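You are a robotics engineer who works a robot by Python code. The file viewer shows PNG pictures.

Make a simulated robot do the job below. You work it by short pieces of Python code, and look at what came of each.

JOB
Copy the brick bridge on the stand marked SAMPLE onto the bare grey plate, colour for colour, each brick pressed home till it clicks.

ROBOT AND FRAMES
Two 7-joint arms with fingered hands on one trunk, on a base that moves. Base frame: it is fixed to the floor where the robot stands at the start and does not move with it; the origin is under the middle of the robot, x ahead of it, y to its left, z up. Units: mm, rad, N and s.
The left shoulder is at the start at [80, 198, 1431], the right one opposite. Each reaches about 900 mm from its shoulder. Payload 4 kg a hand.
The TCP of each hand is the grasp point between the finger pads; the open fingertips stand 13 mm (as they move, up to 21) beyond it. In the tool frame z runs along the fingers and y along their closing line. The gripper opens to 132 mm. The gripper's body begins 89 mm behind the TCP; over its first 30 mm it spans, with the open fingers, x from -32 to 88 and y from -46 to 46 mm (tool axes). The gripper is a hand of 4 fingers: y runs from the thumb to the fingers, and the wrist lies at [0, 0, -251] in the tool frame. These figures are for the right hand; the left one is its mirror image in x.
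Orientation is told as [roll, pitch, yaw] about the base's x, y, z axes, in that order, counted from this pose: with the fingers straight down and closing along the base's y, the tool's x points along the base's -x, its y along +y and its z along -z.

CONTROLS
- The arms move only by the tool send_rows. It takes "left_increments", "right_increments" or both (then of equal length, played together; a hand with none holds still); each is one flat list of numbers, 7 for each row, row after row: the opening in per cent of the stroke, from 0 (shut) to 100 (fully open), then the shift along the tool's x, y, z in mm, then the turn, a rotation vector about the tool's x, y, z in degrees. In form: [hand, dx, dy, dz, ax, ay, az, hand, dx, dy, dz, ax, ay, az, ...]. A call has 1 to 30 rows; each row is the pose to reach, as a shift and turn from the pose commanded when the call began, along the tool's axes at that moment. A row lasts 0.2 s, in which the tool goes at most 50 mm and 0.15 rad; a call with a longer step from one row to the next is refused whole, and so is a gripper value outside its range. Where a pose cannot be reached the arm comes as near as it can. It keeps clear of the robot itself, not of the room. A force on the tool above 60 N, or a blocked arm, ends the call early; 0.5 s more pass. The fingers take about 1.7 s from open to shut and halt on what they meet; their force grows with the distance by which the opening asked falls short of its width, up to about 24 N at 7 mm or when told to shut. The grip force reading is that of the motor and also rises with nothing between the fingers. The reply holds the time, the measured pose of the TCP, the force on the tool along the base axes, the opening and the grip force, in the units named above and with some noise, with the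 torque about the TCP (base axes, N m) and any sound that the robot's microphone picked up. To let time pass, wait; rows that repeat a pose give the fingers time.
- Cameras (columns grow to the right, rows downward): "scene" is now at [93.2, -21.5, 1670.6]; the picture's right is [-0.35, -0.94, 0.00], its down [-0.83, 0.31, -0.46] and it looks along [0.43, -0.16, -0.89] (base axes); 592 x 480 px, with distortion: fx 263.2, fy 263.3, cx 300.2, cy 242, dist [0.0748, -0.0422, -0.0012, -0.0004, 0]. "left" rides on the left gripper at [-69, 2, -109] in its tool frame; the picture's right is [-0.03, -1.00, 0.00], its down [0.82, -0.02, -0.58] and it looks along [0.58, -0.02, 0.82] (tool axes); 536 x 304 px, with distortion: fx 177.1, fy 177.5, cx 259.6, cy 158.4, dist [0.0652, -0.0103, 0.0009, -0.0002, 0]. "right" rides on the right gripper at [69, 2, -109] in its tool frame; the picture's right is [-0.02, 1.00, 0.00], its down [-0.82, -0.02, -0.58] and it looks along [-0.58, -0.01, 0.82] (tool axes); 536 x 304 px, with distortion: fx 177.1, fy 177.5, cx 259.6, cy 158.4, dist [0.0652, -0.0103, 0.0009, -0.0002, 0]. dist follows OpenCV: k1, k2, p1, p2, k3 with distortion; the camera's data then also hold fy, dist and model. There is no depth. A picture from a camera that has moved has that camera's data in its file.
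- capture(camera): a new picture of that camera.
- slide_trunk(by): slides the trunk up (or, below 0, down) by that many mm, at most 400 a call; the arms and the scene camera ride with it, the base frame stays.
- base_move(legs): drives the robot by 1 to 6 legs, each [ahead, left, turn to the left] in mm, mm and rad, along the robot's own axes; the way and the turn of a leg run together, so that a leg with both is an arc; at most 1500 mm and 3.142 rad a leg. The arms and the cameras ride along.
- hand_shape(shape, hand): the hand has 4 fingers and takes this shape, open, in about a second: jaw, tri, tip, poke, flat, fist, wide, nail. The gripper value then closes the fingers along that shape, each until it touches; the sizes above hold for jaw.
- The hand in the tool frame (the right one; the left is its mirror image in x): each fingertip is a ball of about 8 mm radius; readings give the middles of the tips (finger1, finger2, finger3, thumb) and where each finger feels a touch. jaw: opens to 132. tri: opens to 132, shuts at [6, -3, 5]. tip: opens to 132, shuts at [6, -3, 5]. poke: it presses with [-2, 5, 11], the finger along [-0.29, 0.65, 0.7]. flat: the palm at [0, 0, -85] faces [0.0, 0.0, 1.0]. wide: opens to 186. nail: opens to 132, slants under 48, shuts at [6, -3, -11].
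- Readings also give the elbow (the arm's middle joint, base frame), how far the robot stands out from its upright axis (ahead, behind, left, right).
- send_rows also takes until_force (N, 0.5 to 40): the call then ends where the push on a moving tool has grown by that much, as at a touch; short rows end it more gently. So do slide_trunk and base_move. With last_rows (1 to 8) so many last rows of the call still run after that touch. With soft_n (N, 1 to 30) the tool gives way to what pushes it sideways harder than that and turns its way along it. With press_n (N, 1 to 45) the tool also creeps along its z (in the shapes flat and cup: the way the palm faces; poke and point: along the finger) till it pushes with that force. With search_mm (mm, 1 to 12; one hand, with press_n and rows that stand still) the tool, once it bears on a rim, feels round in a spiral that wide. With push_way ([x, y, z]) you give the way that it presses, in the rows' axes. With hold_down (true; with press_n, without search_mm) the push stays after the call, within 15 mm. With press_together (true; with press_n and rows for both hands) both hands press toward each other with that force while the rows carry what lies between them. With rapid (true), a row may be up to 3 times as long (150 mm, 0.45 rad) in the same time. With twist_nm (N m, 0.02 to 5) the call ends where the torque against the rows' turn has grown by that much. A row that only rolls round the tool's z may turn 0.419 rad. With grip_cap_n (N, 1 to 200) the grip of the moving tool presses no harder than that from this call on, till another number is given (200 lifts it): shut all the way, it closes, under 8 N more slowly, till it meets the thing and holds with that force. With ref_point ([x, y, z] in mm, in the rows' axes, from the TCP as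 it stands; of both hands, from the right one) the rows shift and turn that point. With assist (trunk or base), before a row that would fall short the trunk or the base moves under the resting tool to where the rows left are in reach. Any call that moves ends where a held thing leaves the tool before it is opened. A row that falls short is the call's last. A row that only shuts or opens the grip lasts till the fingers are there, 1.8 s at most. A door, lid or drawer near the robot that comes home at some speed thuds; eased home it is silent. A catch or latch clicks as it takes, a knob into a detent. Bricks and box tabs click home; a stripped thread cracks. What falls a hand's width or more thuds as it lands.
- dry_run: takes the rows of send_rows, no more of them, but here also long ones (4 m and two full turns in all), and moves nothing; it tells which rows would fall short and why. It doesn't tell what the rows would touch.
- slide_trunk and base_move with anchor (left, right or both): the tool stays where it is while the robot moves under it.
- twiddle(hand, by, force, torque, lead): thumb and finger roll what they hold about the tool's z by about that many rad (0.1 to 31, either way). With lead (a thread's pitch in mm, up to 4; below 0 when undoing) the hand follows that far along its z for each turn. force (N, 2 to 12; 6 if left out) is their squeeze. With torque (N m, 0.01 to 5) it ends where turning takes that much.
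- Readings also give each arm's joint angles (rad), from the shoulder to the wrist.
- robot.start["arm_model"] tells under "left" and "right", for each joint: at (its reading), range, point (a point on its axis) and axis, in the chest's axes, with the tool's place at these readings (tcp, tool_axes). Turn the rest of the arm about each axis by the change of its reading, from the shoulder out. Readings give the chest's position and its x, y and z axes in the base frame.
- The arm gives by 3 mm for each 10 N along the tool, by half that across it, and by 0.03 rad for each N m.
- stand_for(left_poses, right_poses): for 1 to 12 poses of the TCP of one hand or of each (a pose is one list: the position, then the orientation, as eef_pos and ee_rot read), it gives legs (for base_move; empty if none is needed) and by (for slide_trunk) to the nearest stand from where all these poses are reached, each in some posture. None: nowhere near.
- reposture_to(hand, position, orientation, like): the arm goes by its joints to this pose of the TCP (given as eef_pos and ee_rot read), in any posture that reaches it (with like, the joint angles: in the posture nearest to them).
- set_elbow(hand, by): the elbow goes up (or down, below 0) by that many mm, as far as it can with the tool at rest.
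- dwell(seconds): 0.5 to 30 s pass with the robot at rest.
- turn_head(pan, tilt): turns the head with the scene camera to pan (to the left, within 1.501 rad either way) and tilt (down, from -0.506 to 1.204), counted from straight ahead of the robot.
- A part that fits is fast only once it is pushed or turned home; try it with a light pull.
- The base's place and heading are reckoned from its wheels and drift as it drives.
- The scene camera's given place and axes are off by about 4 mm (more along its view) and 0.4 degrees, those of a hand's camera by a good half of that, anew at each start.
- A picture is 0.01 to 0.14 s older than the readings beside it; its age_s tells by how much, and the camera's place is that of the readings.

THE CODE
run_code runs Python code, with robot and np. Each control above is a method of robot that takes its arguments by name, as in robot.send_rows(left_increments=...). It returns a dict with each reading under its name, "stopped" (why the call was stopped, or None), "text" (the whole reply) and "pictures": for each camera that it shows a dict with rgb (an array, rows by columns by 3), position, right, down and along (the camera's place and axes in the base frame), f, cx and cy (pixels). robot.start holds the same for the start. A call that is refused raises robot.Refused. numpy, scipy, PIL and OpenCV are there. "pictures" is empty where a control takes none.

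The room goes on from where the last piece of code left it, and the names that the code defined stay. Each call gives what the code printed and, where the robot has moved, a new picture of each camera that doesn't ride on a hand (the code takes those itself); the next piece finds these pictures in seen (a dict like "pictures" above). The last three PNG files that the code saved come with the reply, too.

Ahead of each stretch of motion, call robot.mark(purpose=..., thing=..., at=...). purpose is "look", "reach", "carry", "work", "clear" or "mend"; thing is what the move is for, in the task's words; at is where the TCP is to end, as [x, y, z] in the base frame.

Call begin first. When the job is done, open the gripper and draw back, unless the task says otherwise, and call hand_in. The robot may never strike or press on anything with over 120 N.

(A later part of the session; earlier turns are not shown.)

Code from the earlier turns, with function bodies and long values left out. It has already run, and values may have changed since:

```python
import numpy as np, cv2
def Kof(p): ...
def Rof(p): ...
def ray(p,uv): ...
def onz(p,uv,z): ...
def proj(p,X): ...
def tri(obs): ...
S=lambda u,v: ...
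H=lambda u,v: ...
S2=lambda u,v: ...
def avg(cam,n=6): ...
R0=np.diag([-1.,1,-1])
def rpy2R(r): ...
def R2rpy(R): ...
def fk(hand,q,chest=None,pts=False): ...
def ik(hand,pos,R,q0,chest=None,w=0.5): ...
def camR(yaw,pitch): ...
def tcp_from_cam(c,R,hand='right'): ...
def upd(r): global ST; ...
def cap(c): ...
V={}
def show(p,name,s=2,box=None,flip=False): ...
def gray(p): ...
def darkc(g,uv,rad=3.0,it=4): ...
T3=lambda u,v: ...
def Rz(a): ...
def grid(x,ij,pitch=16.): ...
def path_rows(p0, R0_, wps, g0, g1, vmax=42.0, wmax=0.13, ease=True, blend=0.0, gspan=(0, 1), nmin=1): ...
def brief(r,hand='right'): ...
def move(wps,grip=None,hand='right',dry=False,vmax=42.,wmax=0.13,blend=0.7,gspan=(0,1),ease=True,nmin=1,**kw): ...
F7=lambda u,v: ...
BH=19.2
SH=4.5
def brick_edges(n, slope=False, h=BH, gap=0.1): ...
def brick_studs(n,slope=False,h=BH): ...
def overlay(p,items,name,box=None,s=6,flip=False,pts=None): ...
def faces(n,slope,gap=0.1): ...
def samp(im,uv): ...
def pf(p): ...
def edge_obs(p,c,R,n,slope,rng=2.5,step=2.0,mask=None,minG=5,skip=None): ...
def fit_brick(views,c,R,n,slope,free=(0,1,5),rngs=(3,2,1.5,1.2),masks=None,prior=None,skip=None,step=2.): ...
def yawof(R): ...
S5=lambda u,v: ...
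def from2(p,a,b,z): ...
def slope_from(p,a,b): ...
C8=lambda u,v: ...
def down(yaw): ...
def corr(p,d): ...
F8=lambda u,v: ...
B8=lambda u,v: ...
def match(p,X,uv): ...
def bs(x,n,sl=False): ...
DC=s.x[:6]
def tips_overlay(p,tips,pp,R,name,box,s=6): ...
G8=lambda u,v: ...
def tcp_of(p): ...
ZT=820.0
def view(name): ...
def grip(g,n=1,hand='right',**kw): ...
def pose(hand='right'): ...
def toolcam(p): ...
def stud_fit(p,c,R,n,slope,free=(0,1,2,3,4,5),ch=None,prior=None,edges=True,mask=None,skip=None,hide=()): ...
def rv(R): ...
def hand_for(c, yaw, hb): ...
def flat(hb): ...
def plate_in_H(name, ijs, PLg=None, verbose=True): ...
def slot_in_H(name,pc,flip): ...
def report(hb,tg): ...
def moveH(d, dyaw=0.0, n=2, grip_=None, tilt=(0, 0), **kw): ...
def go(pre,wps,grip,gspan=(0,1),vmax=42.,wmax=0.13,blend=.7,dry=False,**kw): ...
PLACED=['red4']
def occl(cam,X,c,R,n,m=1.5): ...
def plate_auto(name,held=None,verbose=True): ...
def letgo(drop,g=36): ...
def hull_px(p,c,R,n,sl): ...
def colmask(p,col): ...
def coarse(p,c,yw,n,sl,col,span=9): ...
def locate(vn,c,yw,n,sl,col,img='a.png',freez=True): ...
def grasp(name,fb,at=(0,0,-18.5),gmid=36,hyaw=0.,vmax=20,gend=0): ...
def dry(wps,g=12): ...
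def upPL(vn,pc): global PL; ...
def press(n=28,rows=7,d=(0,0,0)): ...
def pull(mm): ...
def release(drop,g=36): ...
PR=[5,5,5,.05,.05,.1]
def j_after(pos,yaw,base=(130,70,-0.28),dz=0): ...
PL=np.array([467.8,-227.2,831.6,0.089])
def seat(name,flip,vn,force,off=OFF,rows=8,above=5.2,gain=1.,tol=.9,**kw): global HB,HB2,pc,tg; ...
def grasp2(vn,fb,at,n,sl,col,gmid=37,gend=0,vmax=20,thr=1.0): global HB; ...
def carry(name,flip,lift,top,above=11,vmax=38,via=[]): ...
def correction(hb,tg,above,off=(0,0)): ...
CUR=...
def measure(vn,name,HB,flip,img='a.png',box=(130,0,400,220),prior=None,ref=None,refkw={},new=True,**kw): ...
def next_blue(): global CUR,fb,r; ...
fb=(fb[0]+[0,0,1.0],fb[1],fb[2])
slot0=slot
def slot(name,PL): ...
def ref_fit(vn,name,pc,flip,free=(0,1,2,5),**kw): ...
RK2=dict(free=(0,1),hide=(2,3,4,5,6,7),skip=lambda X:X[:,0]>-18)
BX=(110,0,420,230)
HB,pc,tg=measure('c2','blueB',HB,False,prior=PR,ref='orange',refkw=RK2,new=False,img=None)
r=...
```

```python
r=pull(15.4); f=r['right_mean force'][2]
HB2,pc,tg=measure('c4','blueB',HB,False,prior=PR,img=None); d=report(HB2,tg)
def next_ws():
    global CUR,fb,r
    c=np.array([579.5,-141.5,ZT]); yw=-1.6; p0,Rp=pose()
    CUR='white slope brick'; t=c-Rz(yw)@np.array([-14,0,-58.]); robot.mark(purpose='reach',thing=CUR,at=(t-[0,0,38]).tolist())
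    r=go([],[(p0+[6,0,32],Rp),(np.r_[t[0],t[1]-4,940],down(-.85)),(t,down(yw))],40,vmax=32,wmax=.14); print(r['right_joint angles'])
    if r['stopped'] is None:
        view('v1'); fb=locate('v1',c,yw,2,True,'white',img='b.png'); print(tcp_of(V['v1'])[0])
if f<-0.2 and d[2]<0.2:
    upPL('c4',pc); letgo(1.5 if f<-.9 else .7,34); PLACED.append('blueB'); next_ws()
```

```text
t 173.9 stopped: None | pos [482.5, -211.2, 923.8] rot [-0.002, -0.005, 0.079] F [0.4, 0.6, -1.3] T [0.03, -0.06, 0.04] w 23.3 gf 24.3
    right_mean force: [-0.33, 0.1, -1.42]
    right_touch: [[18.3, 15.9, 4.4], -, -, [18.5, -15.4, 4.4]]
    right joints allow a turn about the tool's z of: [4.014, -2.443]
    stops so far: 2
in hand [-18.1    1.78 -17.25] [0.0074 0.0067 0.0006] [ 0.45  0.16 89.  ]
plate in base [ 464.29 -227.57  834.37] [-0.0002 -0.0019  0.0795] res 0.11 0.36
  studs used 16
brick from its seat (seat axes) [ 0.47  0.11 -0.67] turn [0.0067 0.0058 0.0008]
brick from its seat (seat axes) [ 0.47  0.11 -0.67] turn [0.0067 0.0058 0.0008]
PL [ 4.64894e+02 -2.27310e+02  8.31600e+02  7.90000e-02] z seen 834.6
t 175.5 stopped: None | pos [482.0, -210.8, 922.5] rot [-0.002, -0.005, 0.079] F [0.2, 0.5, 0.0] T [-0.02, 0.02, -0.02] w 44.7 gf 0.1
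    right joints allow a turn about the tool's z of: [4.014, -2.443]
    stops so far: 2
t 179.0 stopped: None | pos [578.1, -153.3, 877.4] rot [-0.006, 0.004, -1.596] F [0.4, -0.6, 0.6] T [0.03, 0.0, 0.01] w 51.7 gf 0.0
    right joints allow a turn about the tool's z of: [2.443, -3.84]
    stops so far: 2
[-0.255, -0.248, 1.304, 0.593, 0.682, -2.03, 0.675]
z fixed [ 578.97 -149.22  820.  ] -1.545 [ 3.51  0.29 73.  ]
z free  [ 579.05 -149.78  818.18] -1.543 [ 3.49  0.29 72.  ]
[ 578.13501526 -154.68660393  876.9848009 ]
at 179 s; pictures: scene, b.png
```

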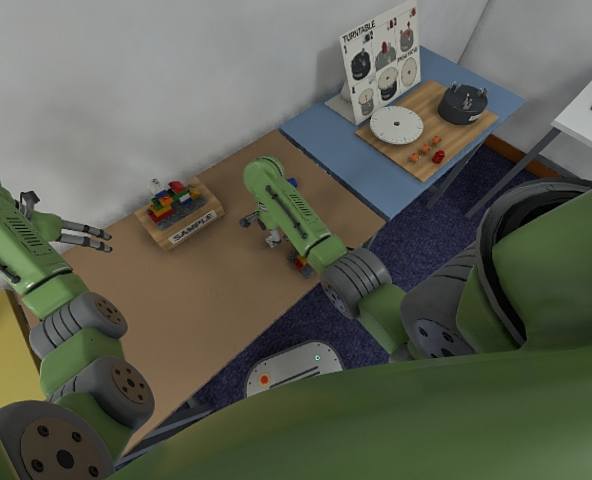

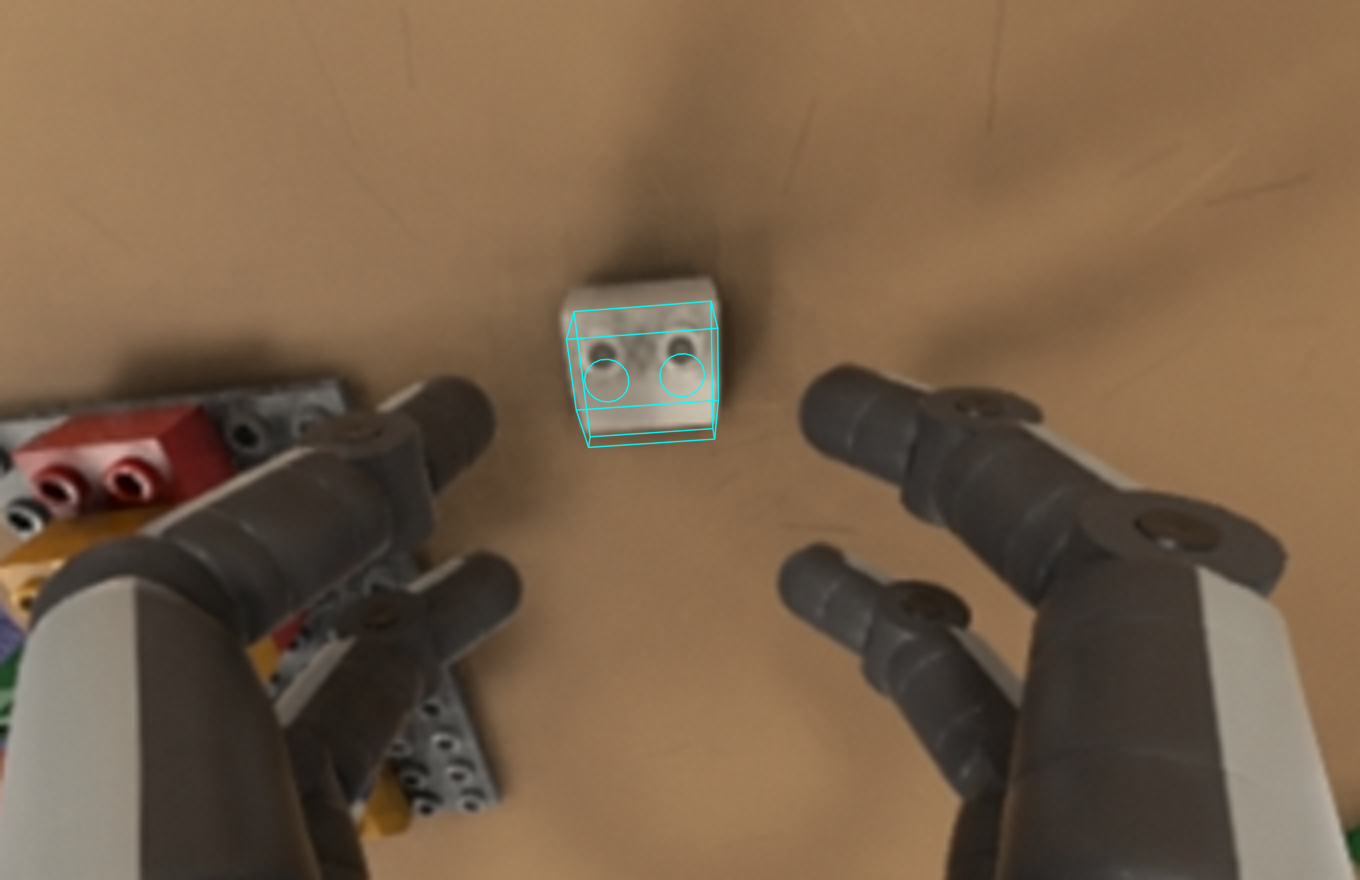

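```python
colmask0=colmask
def colmask(p,col):
    if col!='white': return colmask0(p,col)
    im=cv2.GaussianBlur(p['rgb'],(0,0),.7).astype(float); return (im[...,2]>.69*im[...,0])&(im[...,0]>90)
p=corr(V['v1'],DC); Q4=lambda u,v:((u+.5)/4-.5+100,(v+.5)/4-.5+20)
zs=ZT+BH+SH; c,yw=slope_from(p,Q4(680,350),Q4(603,356)); print(c,yw)
fb=stud_fit(p,c,yw,2,True,free=(0,1,2,5)); print(fb[0],yawof(fb[1]),fb[2]); overlay(p,[(fb[0],fb[1],2,True)],'b.png',(200,60,330,150),7)
if fb[2][0]<.7 and abs(fb[0][2]-ZT)<3:
    fb=(fb[0]+[0,0,.5],fb[1],fb[2])
    r=grasp2('v1',fb,(-14.0,0.5,-19.8),2,True,'white',gmid=36,gend=10,thr=1.5)
```

```text
[ 578.86626163 -143.79801989  820.        ] -1.5371908923469757
[ 578.87761407 -143.64828149  821.71120893] -1.5386459548067202 [  0.35   0.17 101.  ]
t 180.0 stopped: None | pos [578.6, -156.8, 842.3] rot [0.003, -0.007, -1.54] F [0.5, 1.0, -0.1] T [0.01, 0.02, -0.01] w 48.3 gf 0.0
    right joints allow a turn about the tool's z of: [2.443, -3.665]
    stops so far: 2
before shutting [-15.01   1.29 -20.62] [ 0.      0.     -0.0052] [ 0.35  0.11 97.  ]
t 181.3 stopped: None | pos [578.8, -156.9, 842.3] rot [0.005, -0.006, -1.541] F [0.1, 0.1, 0.1] T [-0.04, 0.01, -0.02] w 24.2 gf 23.8
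    right_mean force: [-0.17, 0.0, 0.37]
    right_touch: [[18.3, 15.6, 4.7], -, -, [18.7, -15.1, 4.3]]
    right joints allow a turn about the tool's z of: [2.443, -3.665]
    stops so far: 2
   tips [[18.0, 21.2, 3.4], [-17.5, 5.2, 0.0], [-17.8, -5.1, -0.8], [18.1, -20.4, 3.7]]
in hand [-14.87   1.49 -19.79] [-0.0078 -0.0145  0.0041] [  0.25   0.1  100.  ]
at 181 s; pictures: scene, b.png, a.png
```

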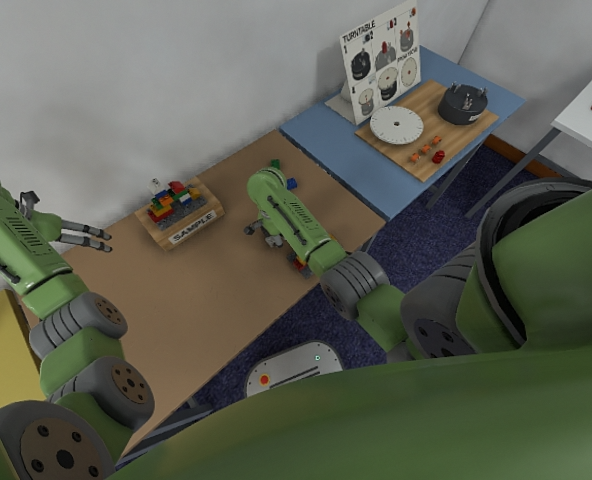

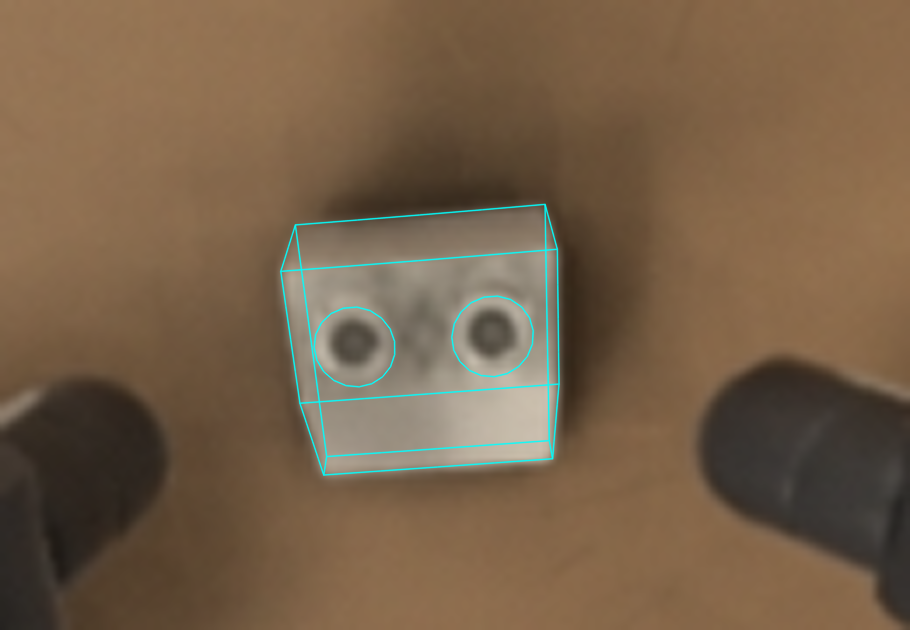

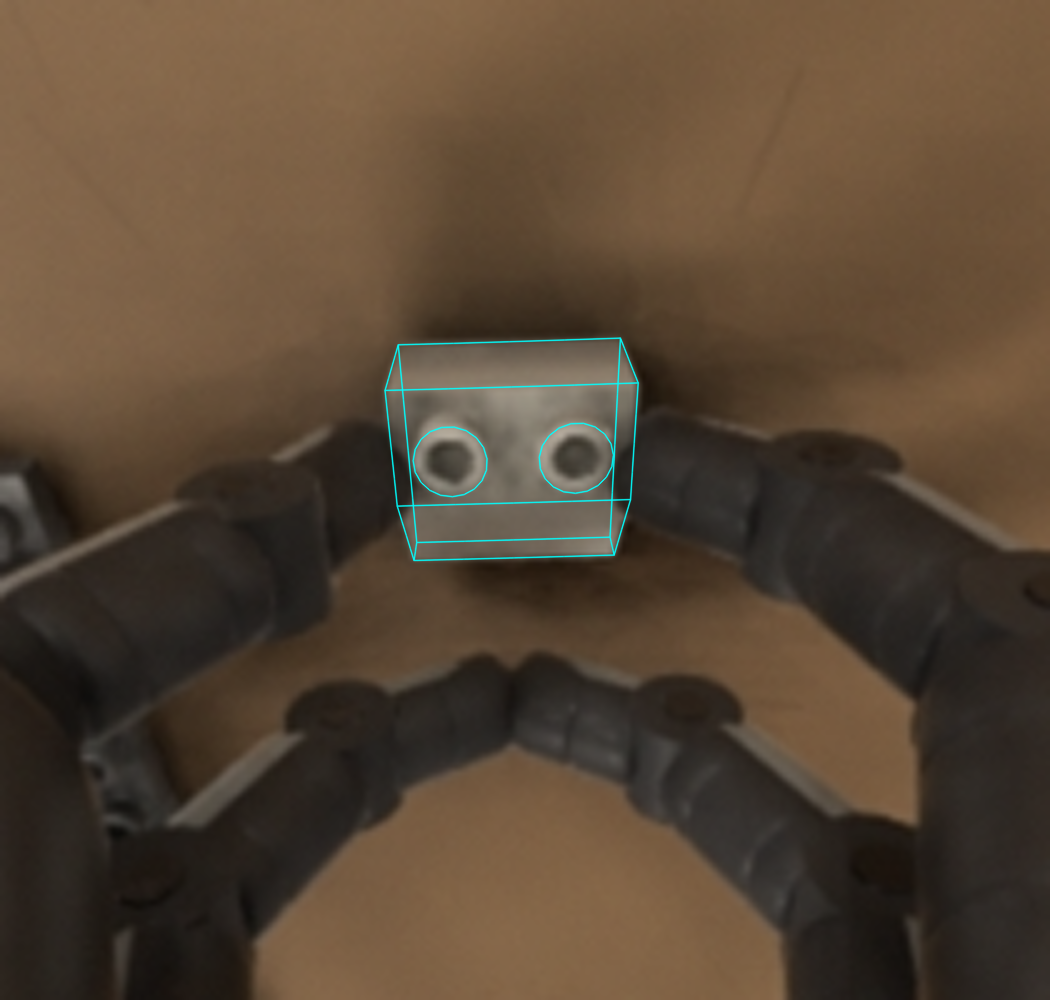

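```python
c,yw,n,sl=slot('wslope',PL); t,Rt=hand_for(c+[0,0,11],yw,flat(HB)); p0,Rp=pose(); print(t,yw)
wps=[(p0+[0,0,16],Rp),(np.array([568,-162,930.]),down(-.4)),(np.array([525,-178,967.]),down(.7)),(np.r_[t[0]+2,t[1]+1,967],Rt),(t,Rt)]
robot.mark(purpose='carry',thing=CUR,at=(t-[0,0,11]).tolist())
r=go([],wps,0,gspan=(0,.05),vmax=32,wmax=.142); print(r['right_joint angles'])
if r['stopped'] is None:
    HB,pc,tg=measure('v2','wslope',HB,False,prior=PR,ref='rslope',refkw=dict(skip=lambda X:X[:,2]<5))
```

```text
[ 463.9996442  -196.41879979  953.89220583] 1.6499649350767511
25 right hand would fall short: row 24, 25 (row 24: joint 3, 7 at its end (1 is at the shoulder); short by 1.0 mm and 0.785 rad; another posture of the arm reaches the last pose; with assist the robot looks for a place from which the rows are in reach)
right fingertips at the last pose, as now bent (base frame): [[446.0, -217.0, 949.0], [459.0, -179.0, 953.0], [469.0, -179.0, 954.0], [487.0, -214.0, 949.0]]
Traceback (most recent call last):
  File "code75", line 5, in <module>
    r=go([],wps,0,gspan=(0,.05),vmax=32,wmax=.142); print(r['right_joint angles'])
                                                          ~^^^^^^^^^^^^^^^^^^^^^^
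TypeError: 'NoneType' object is not subscriptable
at 181 s; pictures: scene
```

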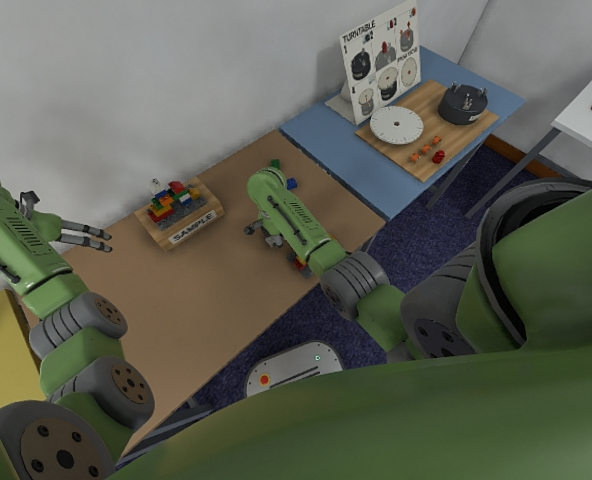

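```python
path_rows0=path_rows
def path_rows(*a,**k):
    rows,poses=path_rows0(*a,**k)
    for i in range(1,len(rows)):
        v=rows[i,4:]; m=np.linalg.norm(v)
        if m>90:
            alt=v*(m-360)/m
            if np.linalg.norm(alt-rows[i-1,4:])<np.linalg.norm(v-rows[i-1,4:]): rows[i,4:]=alt
    return rows,poses
r=go([],wps,0,gspan=(0,.05),vmax=32,wmax=.142)
if r is not None and r['stopped'] is None:
    print(r['right_joint angles'])
    HB,pc,tg=measure('v2','wslope',HB,False,prior=PR,ref='rslope',refkw=dict(skip=lambda X:X[:,2]<5))
```

```text
t 186.7 stopped: None | pos [464.9, -197.4, 953.7] rot [-0.001, -0.005, 1.65] F [0.1, 0.9, 0.3] T [0.02, -0.02, 0.0] w 23.5 gf 23.7
    right_touch: [[18.2, 15.0, 3.8], -, -, [18.9, -14.7, 4.7]]
    right joints allow a turn about the tool's z of: [5.411, -0.873]
    stops so far: 2
[-0.106, -0.709, 1.384, 1.279, 1.033, -2.555, -2.37]
in hand [-15.08   1.38 -19.98] [-0.0225 -0.0097 -0.0059] [ 0.19  0.19 95.  ]
plate in base [ 464.39 -227.94  830.27] [-0.0008  0.0007  0.0807] res 0.1 0.22
  studs used 7
 by plate: brick from its seat (seat axes) [-1.72 -2.03 11.03] turn [-0.0236 -0.0155 -0.0049]
rslope seen from its seat (hand axes) [-0.48  0.03  2.11] 0.0009 [ 0.5   0.19 72.  ]
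 by rslope: brick from its seat (seat axes) [-1.23 -2.11  8.92] turn [-0.0236 -0.0155 -0.0058]
at 187 s; pictures: scene, a.png
```

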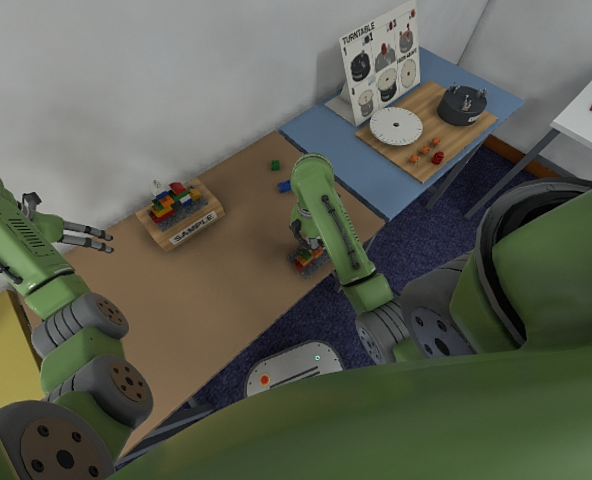

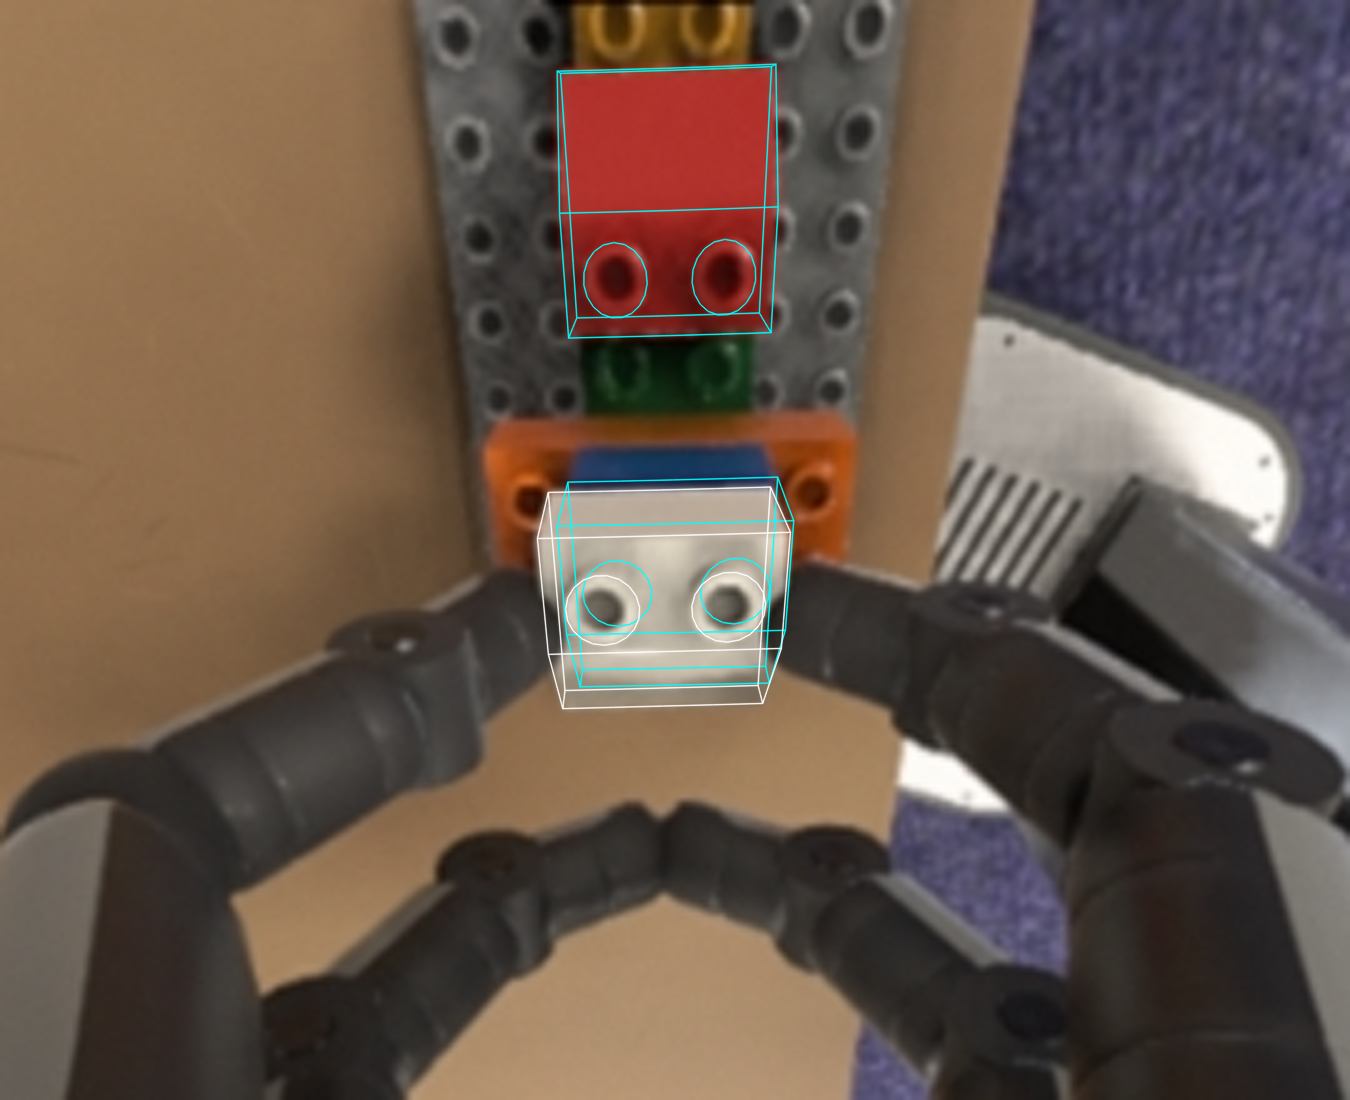

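```python
RK3=dict(hide=(1,2,3,4,5,7),skip=lambda X:(X[:,1]>-4)|((abs(X[:,0])<19)&(X[:,2]>10)))
HB,pc,tg=measure('v2','wslope',HB,False,prior=PR,ref='orange',refkw=RK3,new=False,img='b.png')
if np.linalg.norm(correction(HB,tg,10)[0])<4.5:
    r=seat('wslope',False,'v3',24,(0.15,-0.1),rows=10,above=5.2,gain=.85,prior=PR,ref='orange',refkw=RK3)
```

```text
in hand [-15.07   1.37 -20.  ] [-0.0235 -0.0095 -0.0059] [ 0.19  0.17 95.  ]
plate in base [ 464.39 -227.94  830.27] [-0.0008  0.0007  0.0807] res 0.1 0.22
  studs used 7
 by plate: brick from its seat (seat axes) [-1.72 -2.05 11.02] turn [-0.0247 -0.0153 -0.0049]
orange seen from its seat (hand axes) [-0.22  0.04  0.36] 0.0052 [ 0.2  0.1 67. ]
 by orange: brick from its seat (seat axes) [-1.51 -2.08 10.66] turn [-0.0247 -0.0152 -0.0101]
step [ 1.64  1.43 -5.46] 0.0102
t 187.5 stopped: None | pos [463.5, -193.5, 946.6] rot [0.002, -0.005, 1.658] F [-0.6, -0.5, -0.4] T [0.04, 0.0, 0.01] w 23.5 gf 24.1
    right_touch: [[18.2, 15.6, 4.1], -, -, [19.0, -15.2, 4.0]]
    right joints allow a turn about the tool's z of: [5.411, -0.873]
    stops so far: 2
in hand [-15.09   1.34 -20.04] [-0.0239 -0.0077 -0.0058] [ 0.19  0.19 95.  ]
plate in base [ 464.01 -227.26  831.24] [0.0004 0.0003 0.0791] res 0.09 0.21
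  studs used 6
 by plate: brick from its seat (seat axes) [ 1.21 -1.04  5.02] turn [-0.0229 -0.011   0.0014]
orange seen from its seat (hand axes) [-0.11 -0.06  0.92] 0.0019 [ 0.27  0.1  70.  ]
 by orange: brick from its seat (seat axes) [ 1.33 -0.97  4.1 ] turn [-0.0229 -0.011  -0.0005]
left [-0.96  0.45  1.11] 0.0005
at 188 s; pictures: scene, b.png, a.png
```

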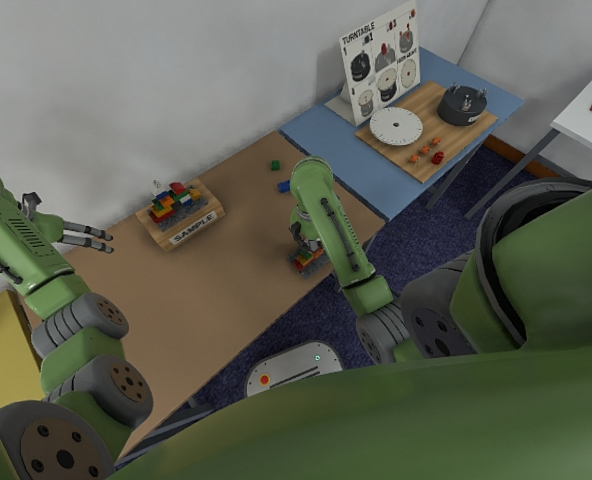

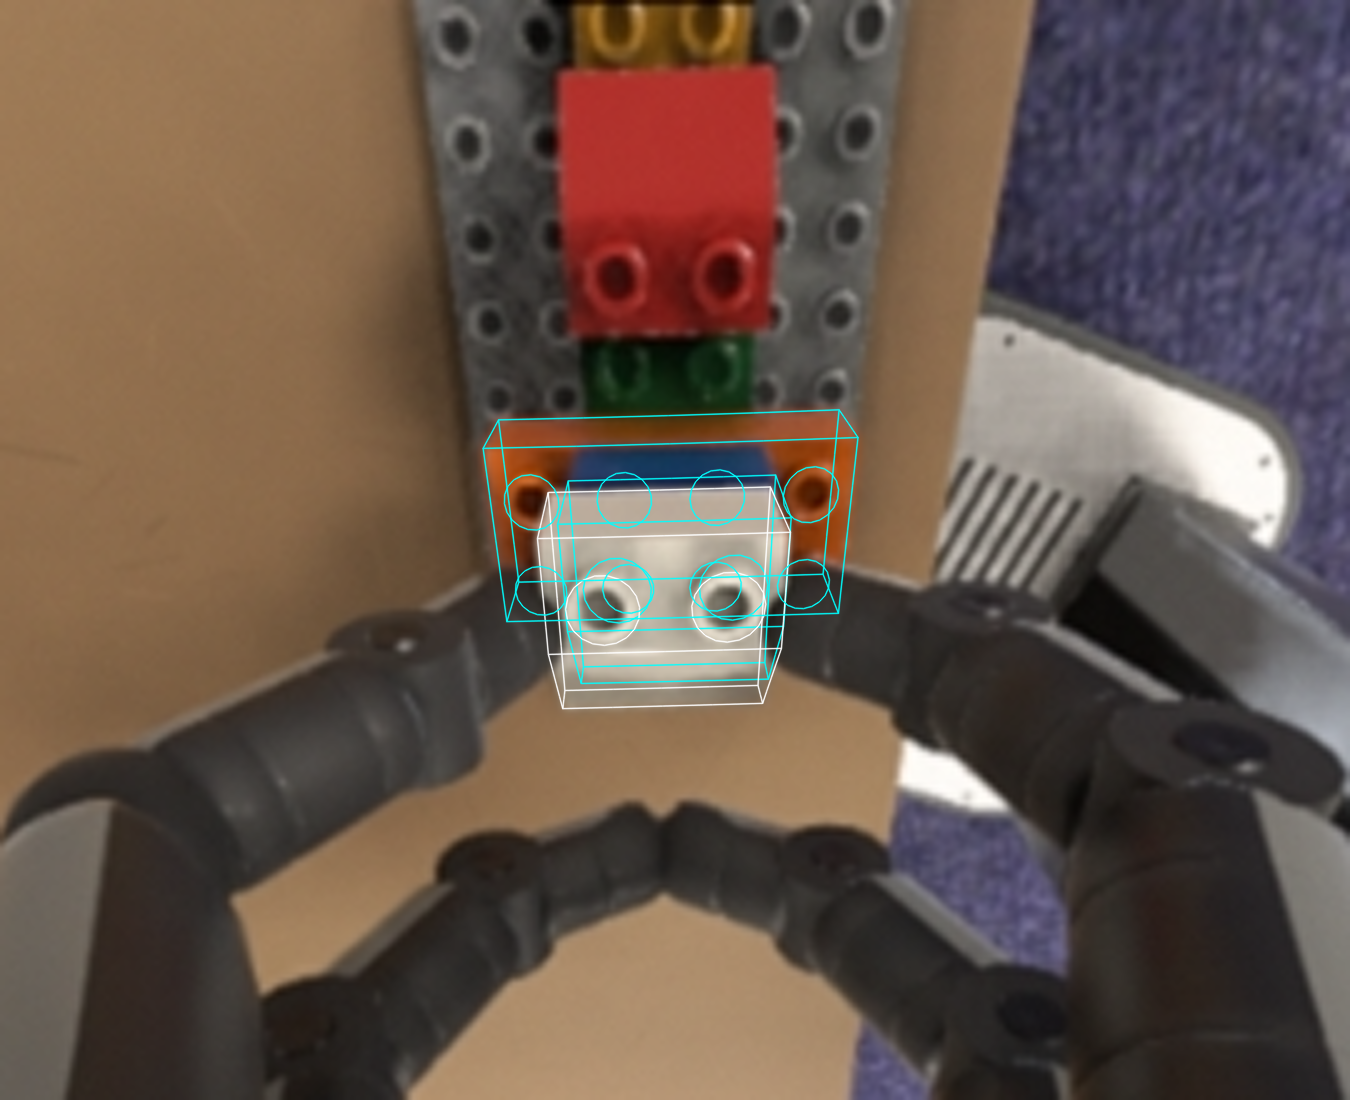

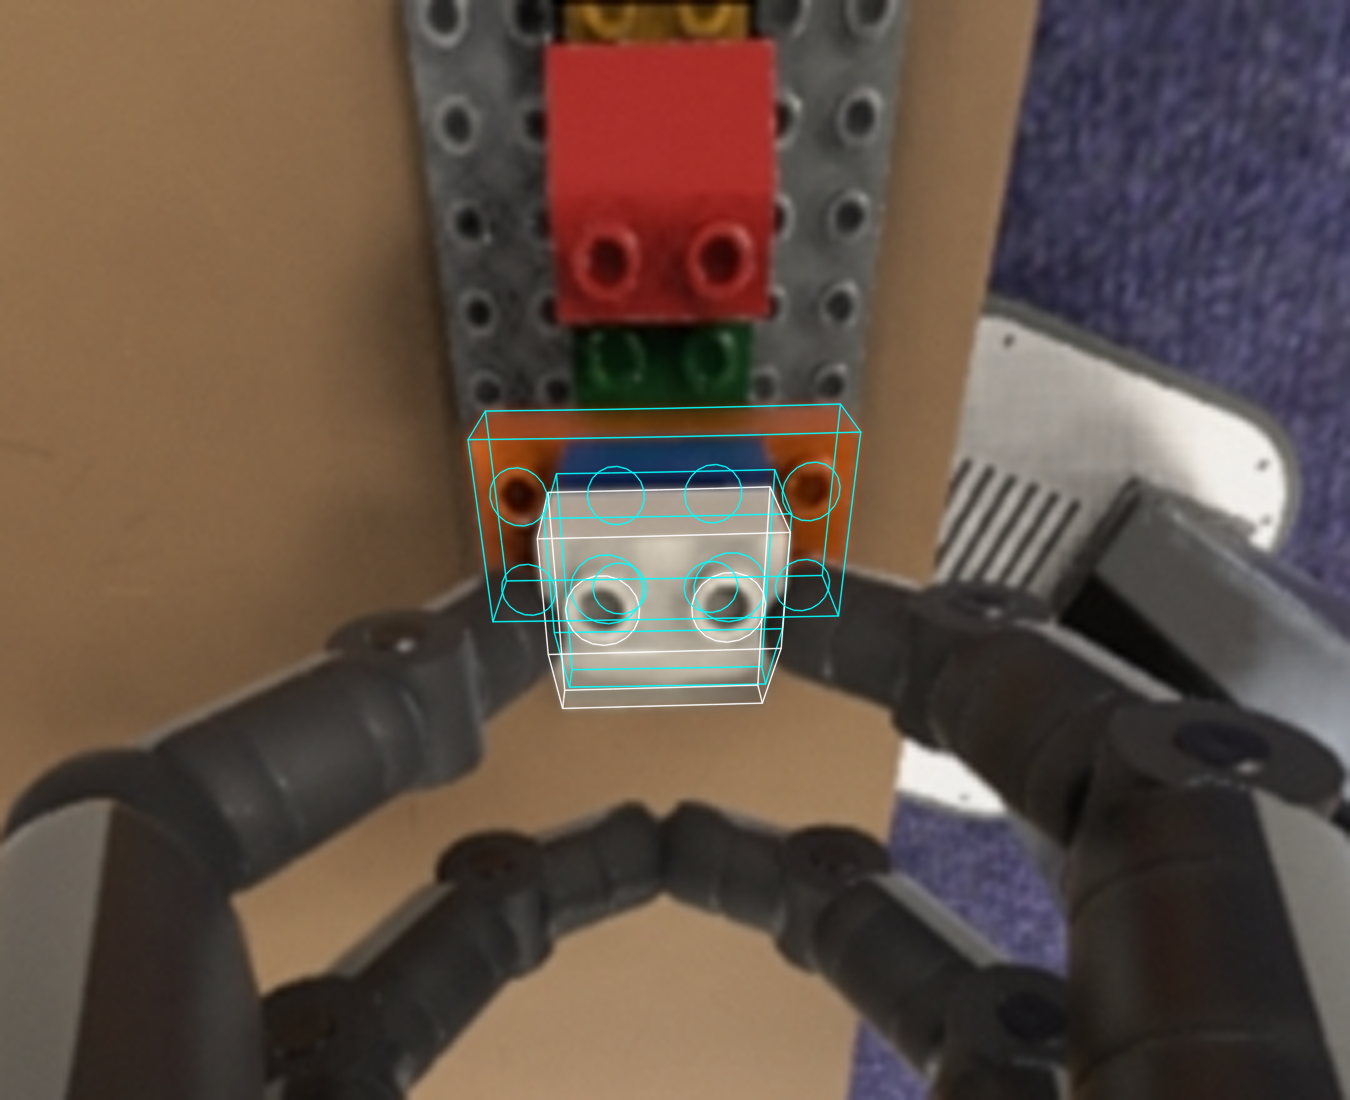

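```python
r=press(24,10,(-0.8,0.35,0)); print(r['right_fingertips'])
HB2,pc,tg=measure('v4','wslope',HB,False,prior=PR,ref='orange',refkw=RK3)
```

```text
t 189.7 stopped: None | pos [463.8, -195.2, 944.6] rot [-0.007, 0.014, 1.657] F [-3.9, 2.4, 24.4] T [-0.42, 0.05, -0.04] w 24.1 gf 23.7
    right_mean force: [-3.26, 2.25, 21.58]
    right_touch: [[17.9, 16.9, 3.8], -, -, [17.8, -14.3, 4.0]]
    right joints allow a turn about the tool's z of: [5.585, -0.873]
    stops so far: 2
[[18.0, 21.2, 3.4], [-17.5, 5.2, 0.0], [-18.5, -5.3, -0.8], [18.6, -19.1, 4.1]]
in hand [-14.59   2.2  -18.56] [-0.0073 -0.0147 -0.0001] [ 0.19  0.13 92.  ]
plate in base [ 464.14 -229.24  830.81] [-0.0005  0.0002  0.079 ] res 0.1 0.16
  studs used 6
 by plate: brick from its seat (seat axes) [ 0.55 -0.77  4.27] turn [-0.017  -0.0008  0.0066]
orange seen from its seat (hand axes) [-0.12 -0.09  0.71] 0.0026 [ 0.33  0.19 69.  ]
 by orange: brick from its seat (seat axes) [ 0.65 -0.69  3.56] turn [-0.017  -0.0008  0.004 ]
at 190 s; pictures: scene, a.png
```

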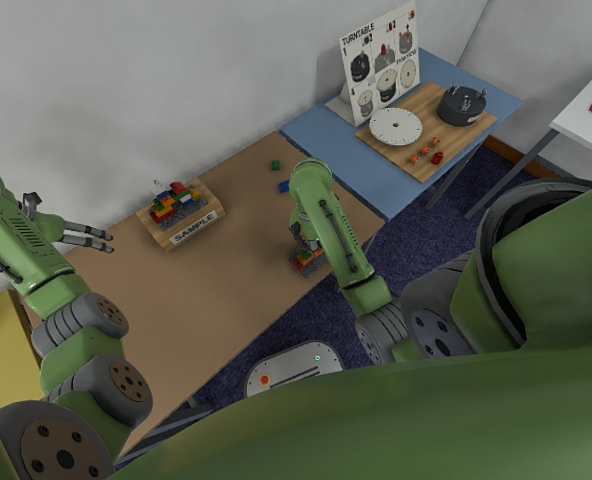

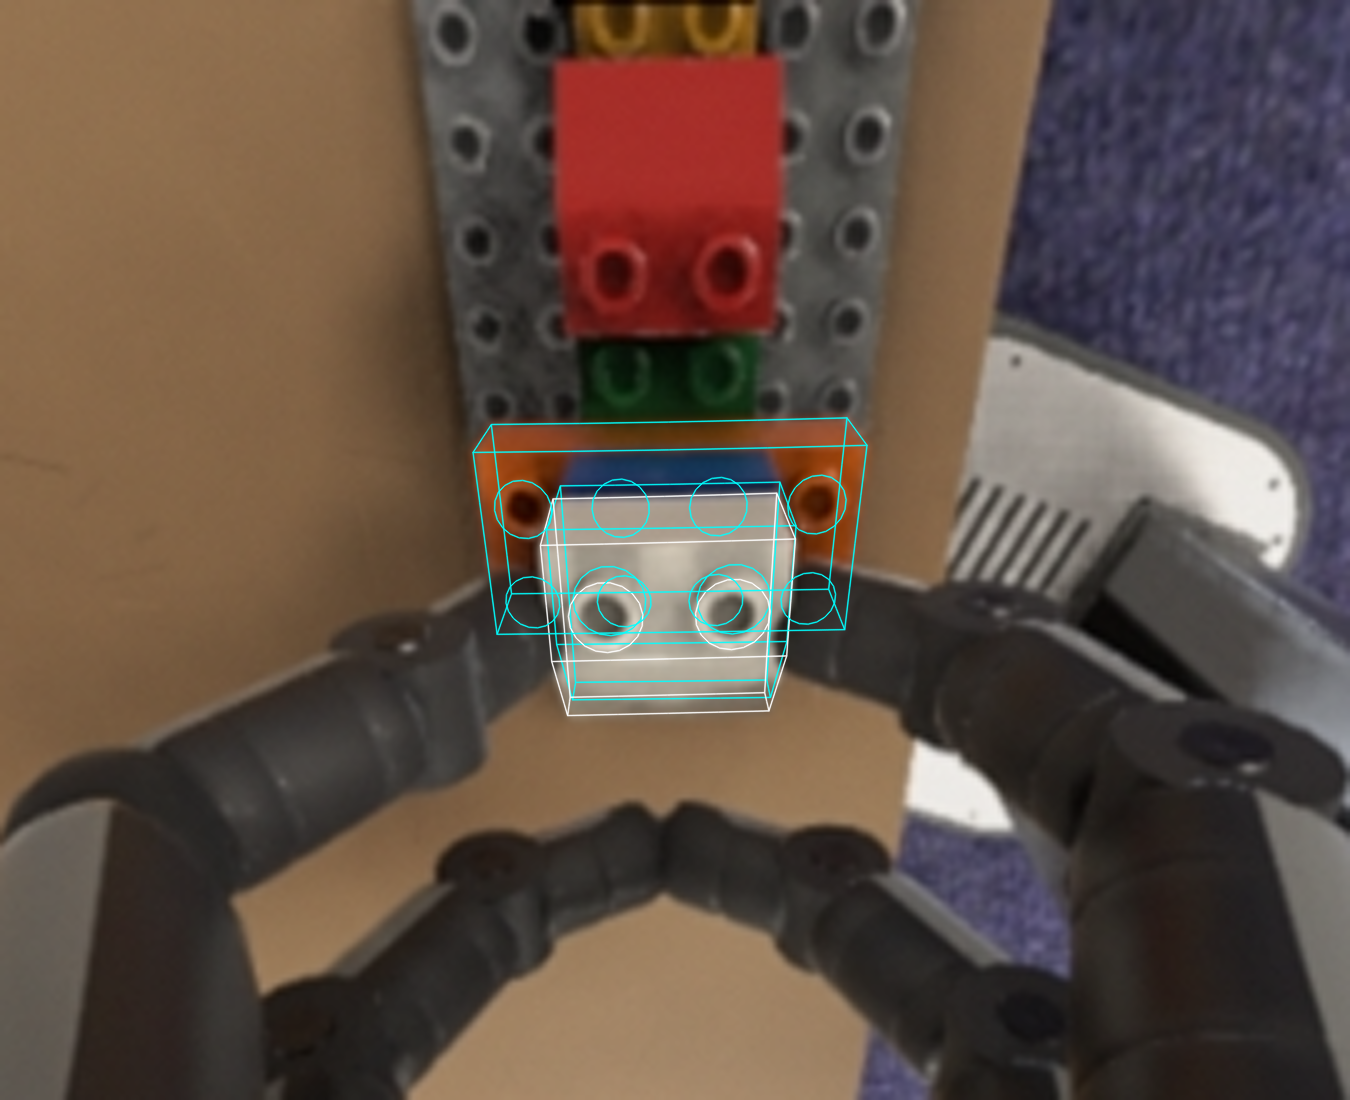

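```python
robot.mark(purpose='mend',thing=CUR,at=(pose()[0]+[0,0,2.5]).tolist())
dt=R0@np.array([-0.3,0.3,0])
r=upd(robot.send_rows(right_increments=[0,0,0,-9,0,0,0]+[0,float(dt[0]),float(dt[1]),-14.5,0,0,0]*2)); brief(r)
HB,pc,tg=measure('v5','wslope',HB,False,prior=PR,ref='orange',refkw=RK3); print(correction(HB,tg,5,(0,0)))
h=toolcam(V['v5']); overlay(h,[(*slot_in_H('blueB',pc,False),2,False)],'b.png',(220,70,310,160),11)
```

```text
t 190.8 stopped: None | pos [462.8, -195.2, 948.5] rot [0.002, -0.005, 1.657] F [-0.4, 0.7, -0.4] T [0.0, 0.0, 0.0] w 23.6 gf 24.0
    right_touch: [[18.5, 16.0, 3.8], -, -, [19.3, -14.8, 3.8]]
    right joints allow a turn about the tool's z of: [5.411, -0.873]
    stops so far: 2
in hand [-15.01   1.43 -19.92] [-0.0165 -0.0096 -0.0045] [ 0.19  0.2  98.  ]
plate in base [ 466.24 -229.03  831.73] [-0.     -0.0002  0.0784] res 0.06 0.13
  studs used 6
 by plate: brick from its seat (seat axes) [0.98 0.96 6.21] turn [-0.0167 -0.0127  0.0038]
orange seen from its seat (hand axes) [-0.1  -0.    0.66] -0.0001 [ 0.5  0.1 69. ]
 by orange: brick from its seat (seat axes) [1.09 0.97 5.54] turn [-0.0167 -0.0127  0.0039]
(array([-0.8679039 , -1.33389581, -0.53658658]), np.float64(-0.0038418623242224546))
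at 191 s; pictures: scene, a.png, b.png
```

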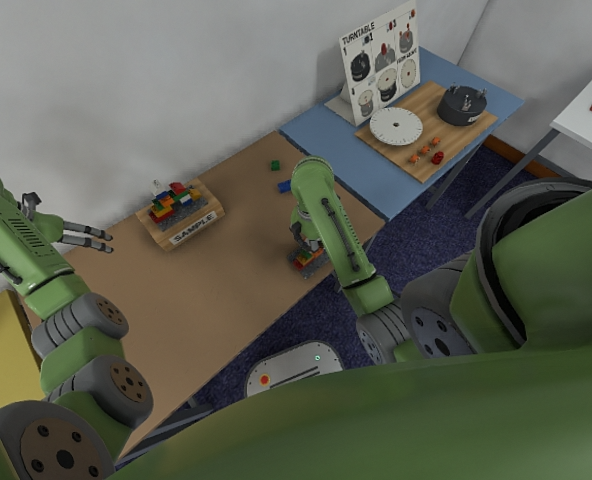

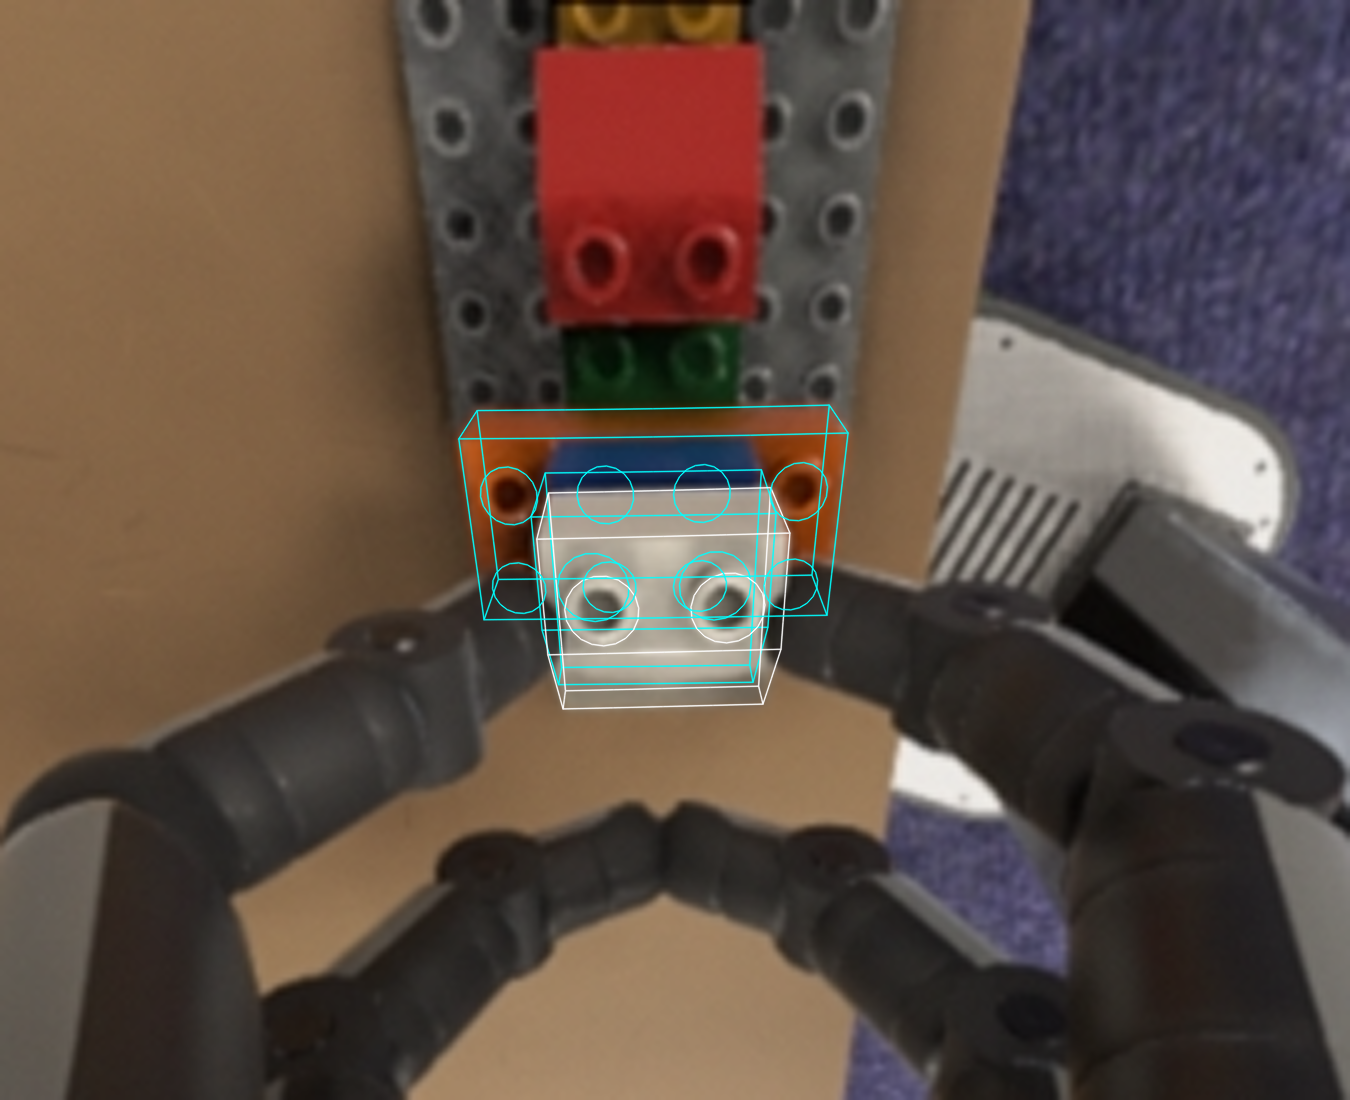

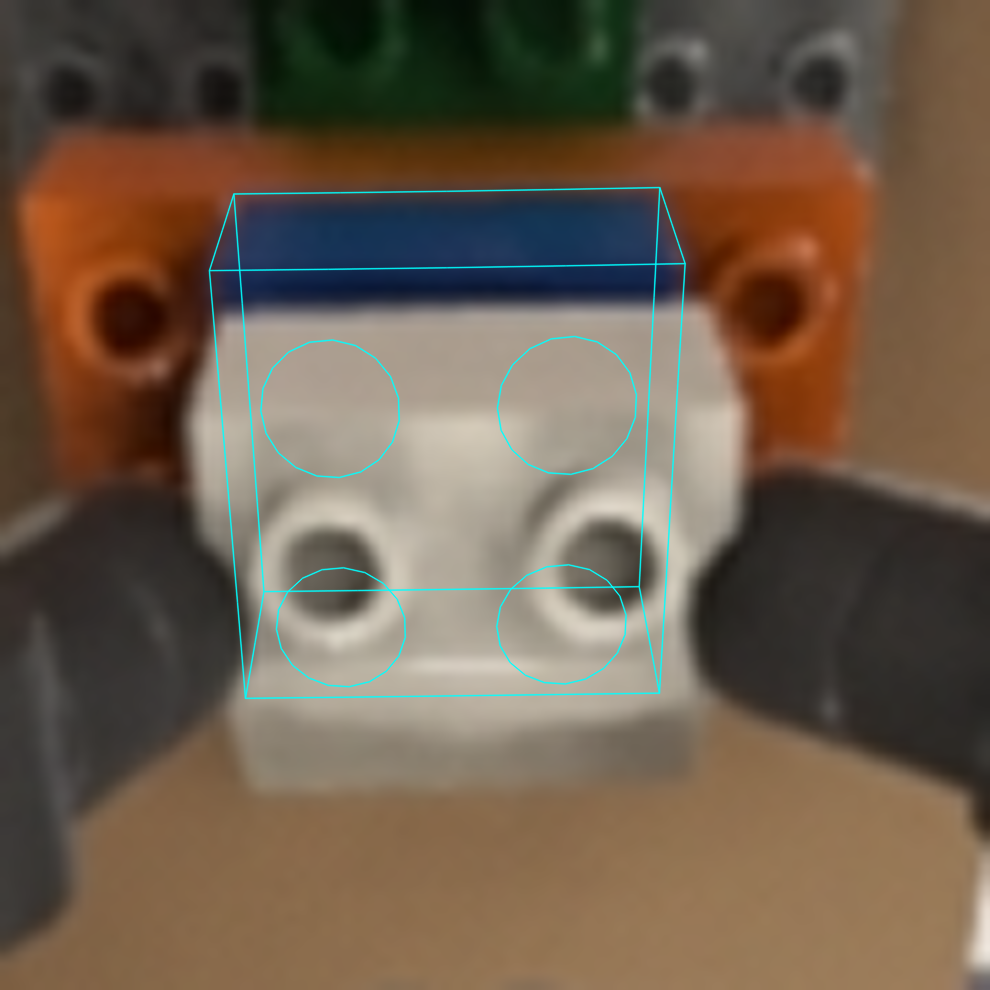

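```python
r=seat('wslope',False,'v6',24,(0.05,-0.05),rows=10,above=4.9,gain=.8,tol=.55,prior=PR,ref='orange',refkw=RK3)
```

```text
step [-0.65 -1.11 -0.64] -0.0038
t 191.1 stopped: None | pos [464.4, -196.7, 948.4] rot [0.002, -0.006, 1.657] F [0.9, -0.7, 0.9] T [-0.02, 0.01, 0.01] w 23.6 gf 24.0
    right_touch: [[17.9, 15.3, 4.0], -, -, [19.3, -14.8, 3.8]]
    right joints allow a turn about the tool's z of: [5.411, -0.873]
    stops so far: 2
in hand [-14.96   1.43 -20.01] [-0.0172 -0.0104 -0.0058] [ 0.17  0.2  97.  ]
plate in base [ 464.7  -229.2   831.32] [-0.0006  0.0003  0.0779] res 0.1 0.26
  studs used 7
 by plate: brick from its seat (seat axes) [-0.29 -0.64  5.53] turn [-0.0156 -0.0158  0.0041]
orange seen from its seat (hand axes) [-0.29 -0.18  0.59] 0.0072 [ 0.29  0.11 68.  ]
 by orange: brick from its seat (seat axes) [-0.   -0.46  4.94] turn [-0.0156 -0.0157 -0.003 ]
left [ 0.35  0.16 -0.04] 0.003
t 193.3 stopped: None | pos [466.0, -196.5, 939.9] rot [-0.003, 0.011, 1.65] F [-5.3, 1.8, 24.4] T [-0.41, 0.1, -0.12] w 24.4 gf 24.1
    right_mean force: [-4.33, 0.68, 19.9]
    right_touch: [[18.4, 18.4, 4.0], -, -, [19.1, -14.5, 4.2]]
    right joints allow a turn about the tool's z of: [5.585, -0.873]
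    heard: click
    stops so far: 2
[[17.6, 21.9, 3.8], [-17.5, 5.2, 0.0], [-18.5, -5.3, -0.8], [19.1, -18.9, 3.7]]
in hand [-14.68   2.59 -17.87] [-0.0154 -0.0254 -0.0024] [ 0.15  0.13 97.  ]
plate in base [ 464.72 -228.73  831.16] [-0.0001 -0.0003  0.0779] res 0.06 0.1
  studs used 6
 by plate: brick from its seat (seat axes) [-0.22 -0.4   0.48] turn [-0.0192 -0.0127 -0.0009]
orange seen from its seat (hand axes) [-0.09 -0.16  0.17] 0.0063 [ 0.3  0.1 69. ]
 by orange: brick from its seat (seat axes) [-0.14 -0.24  0.31] turn [-0.0193 -0.0126 -0.0072]
at 193 s; pictures: scene, a.png
```

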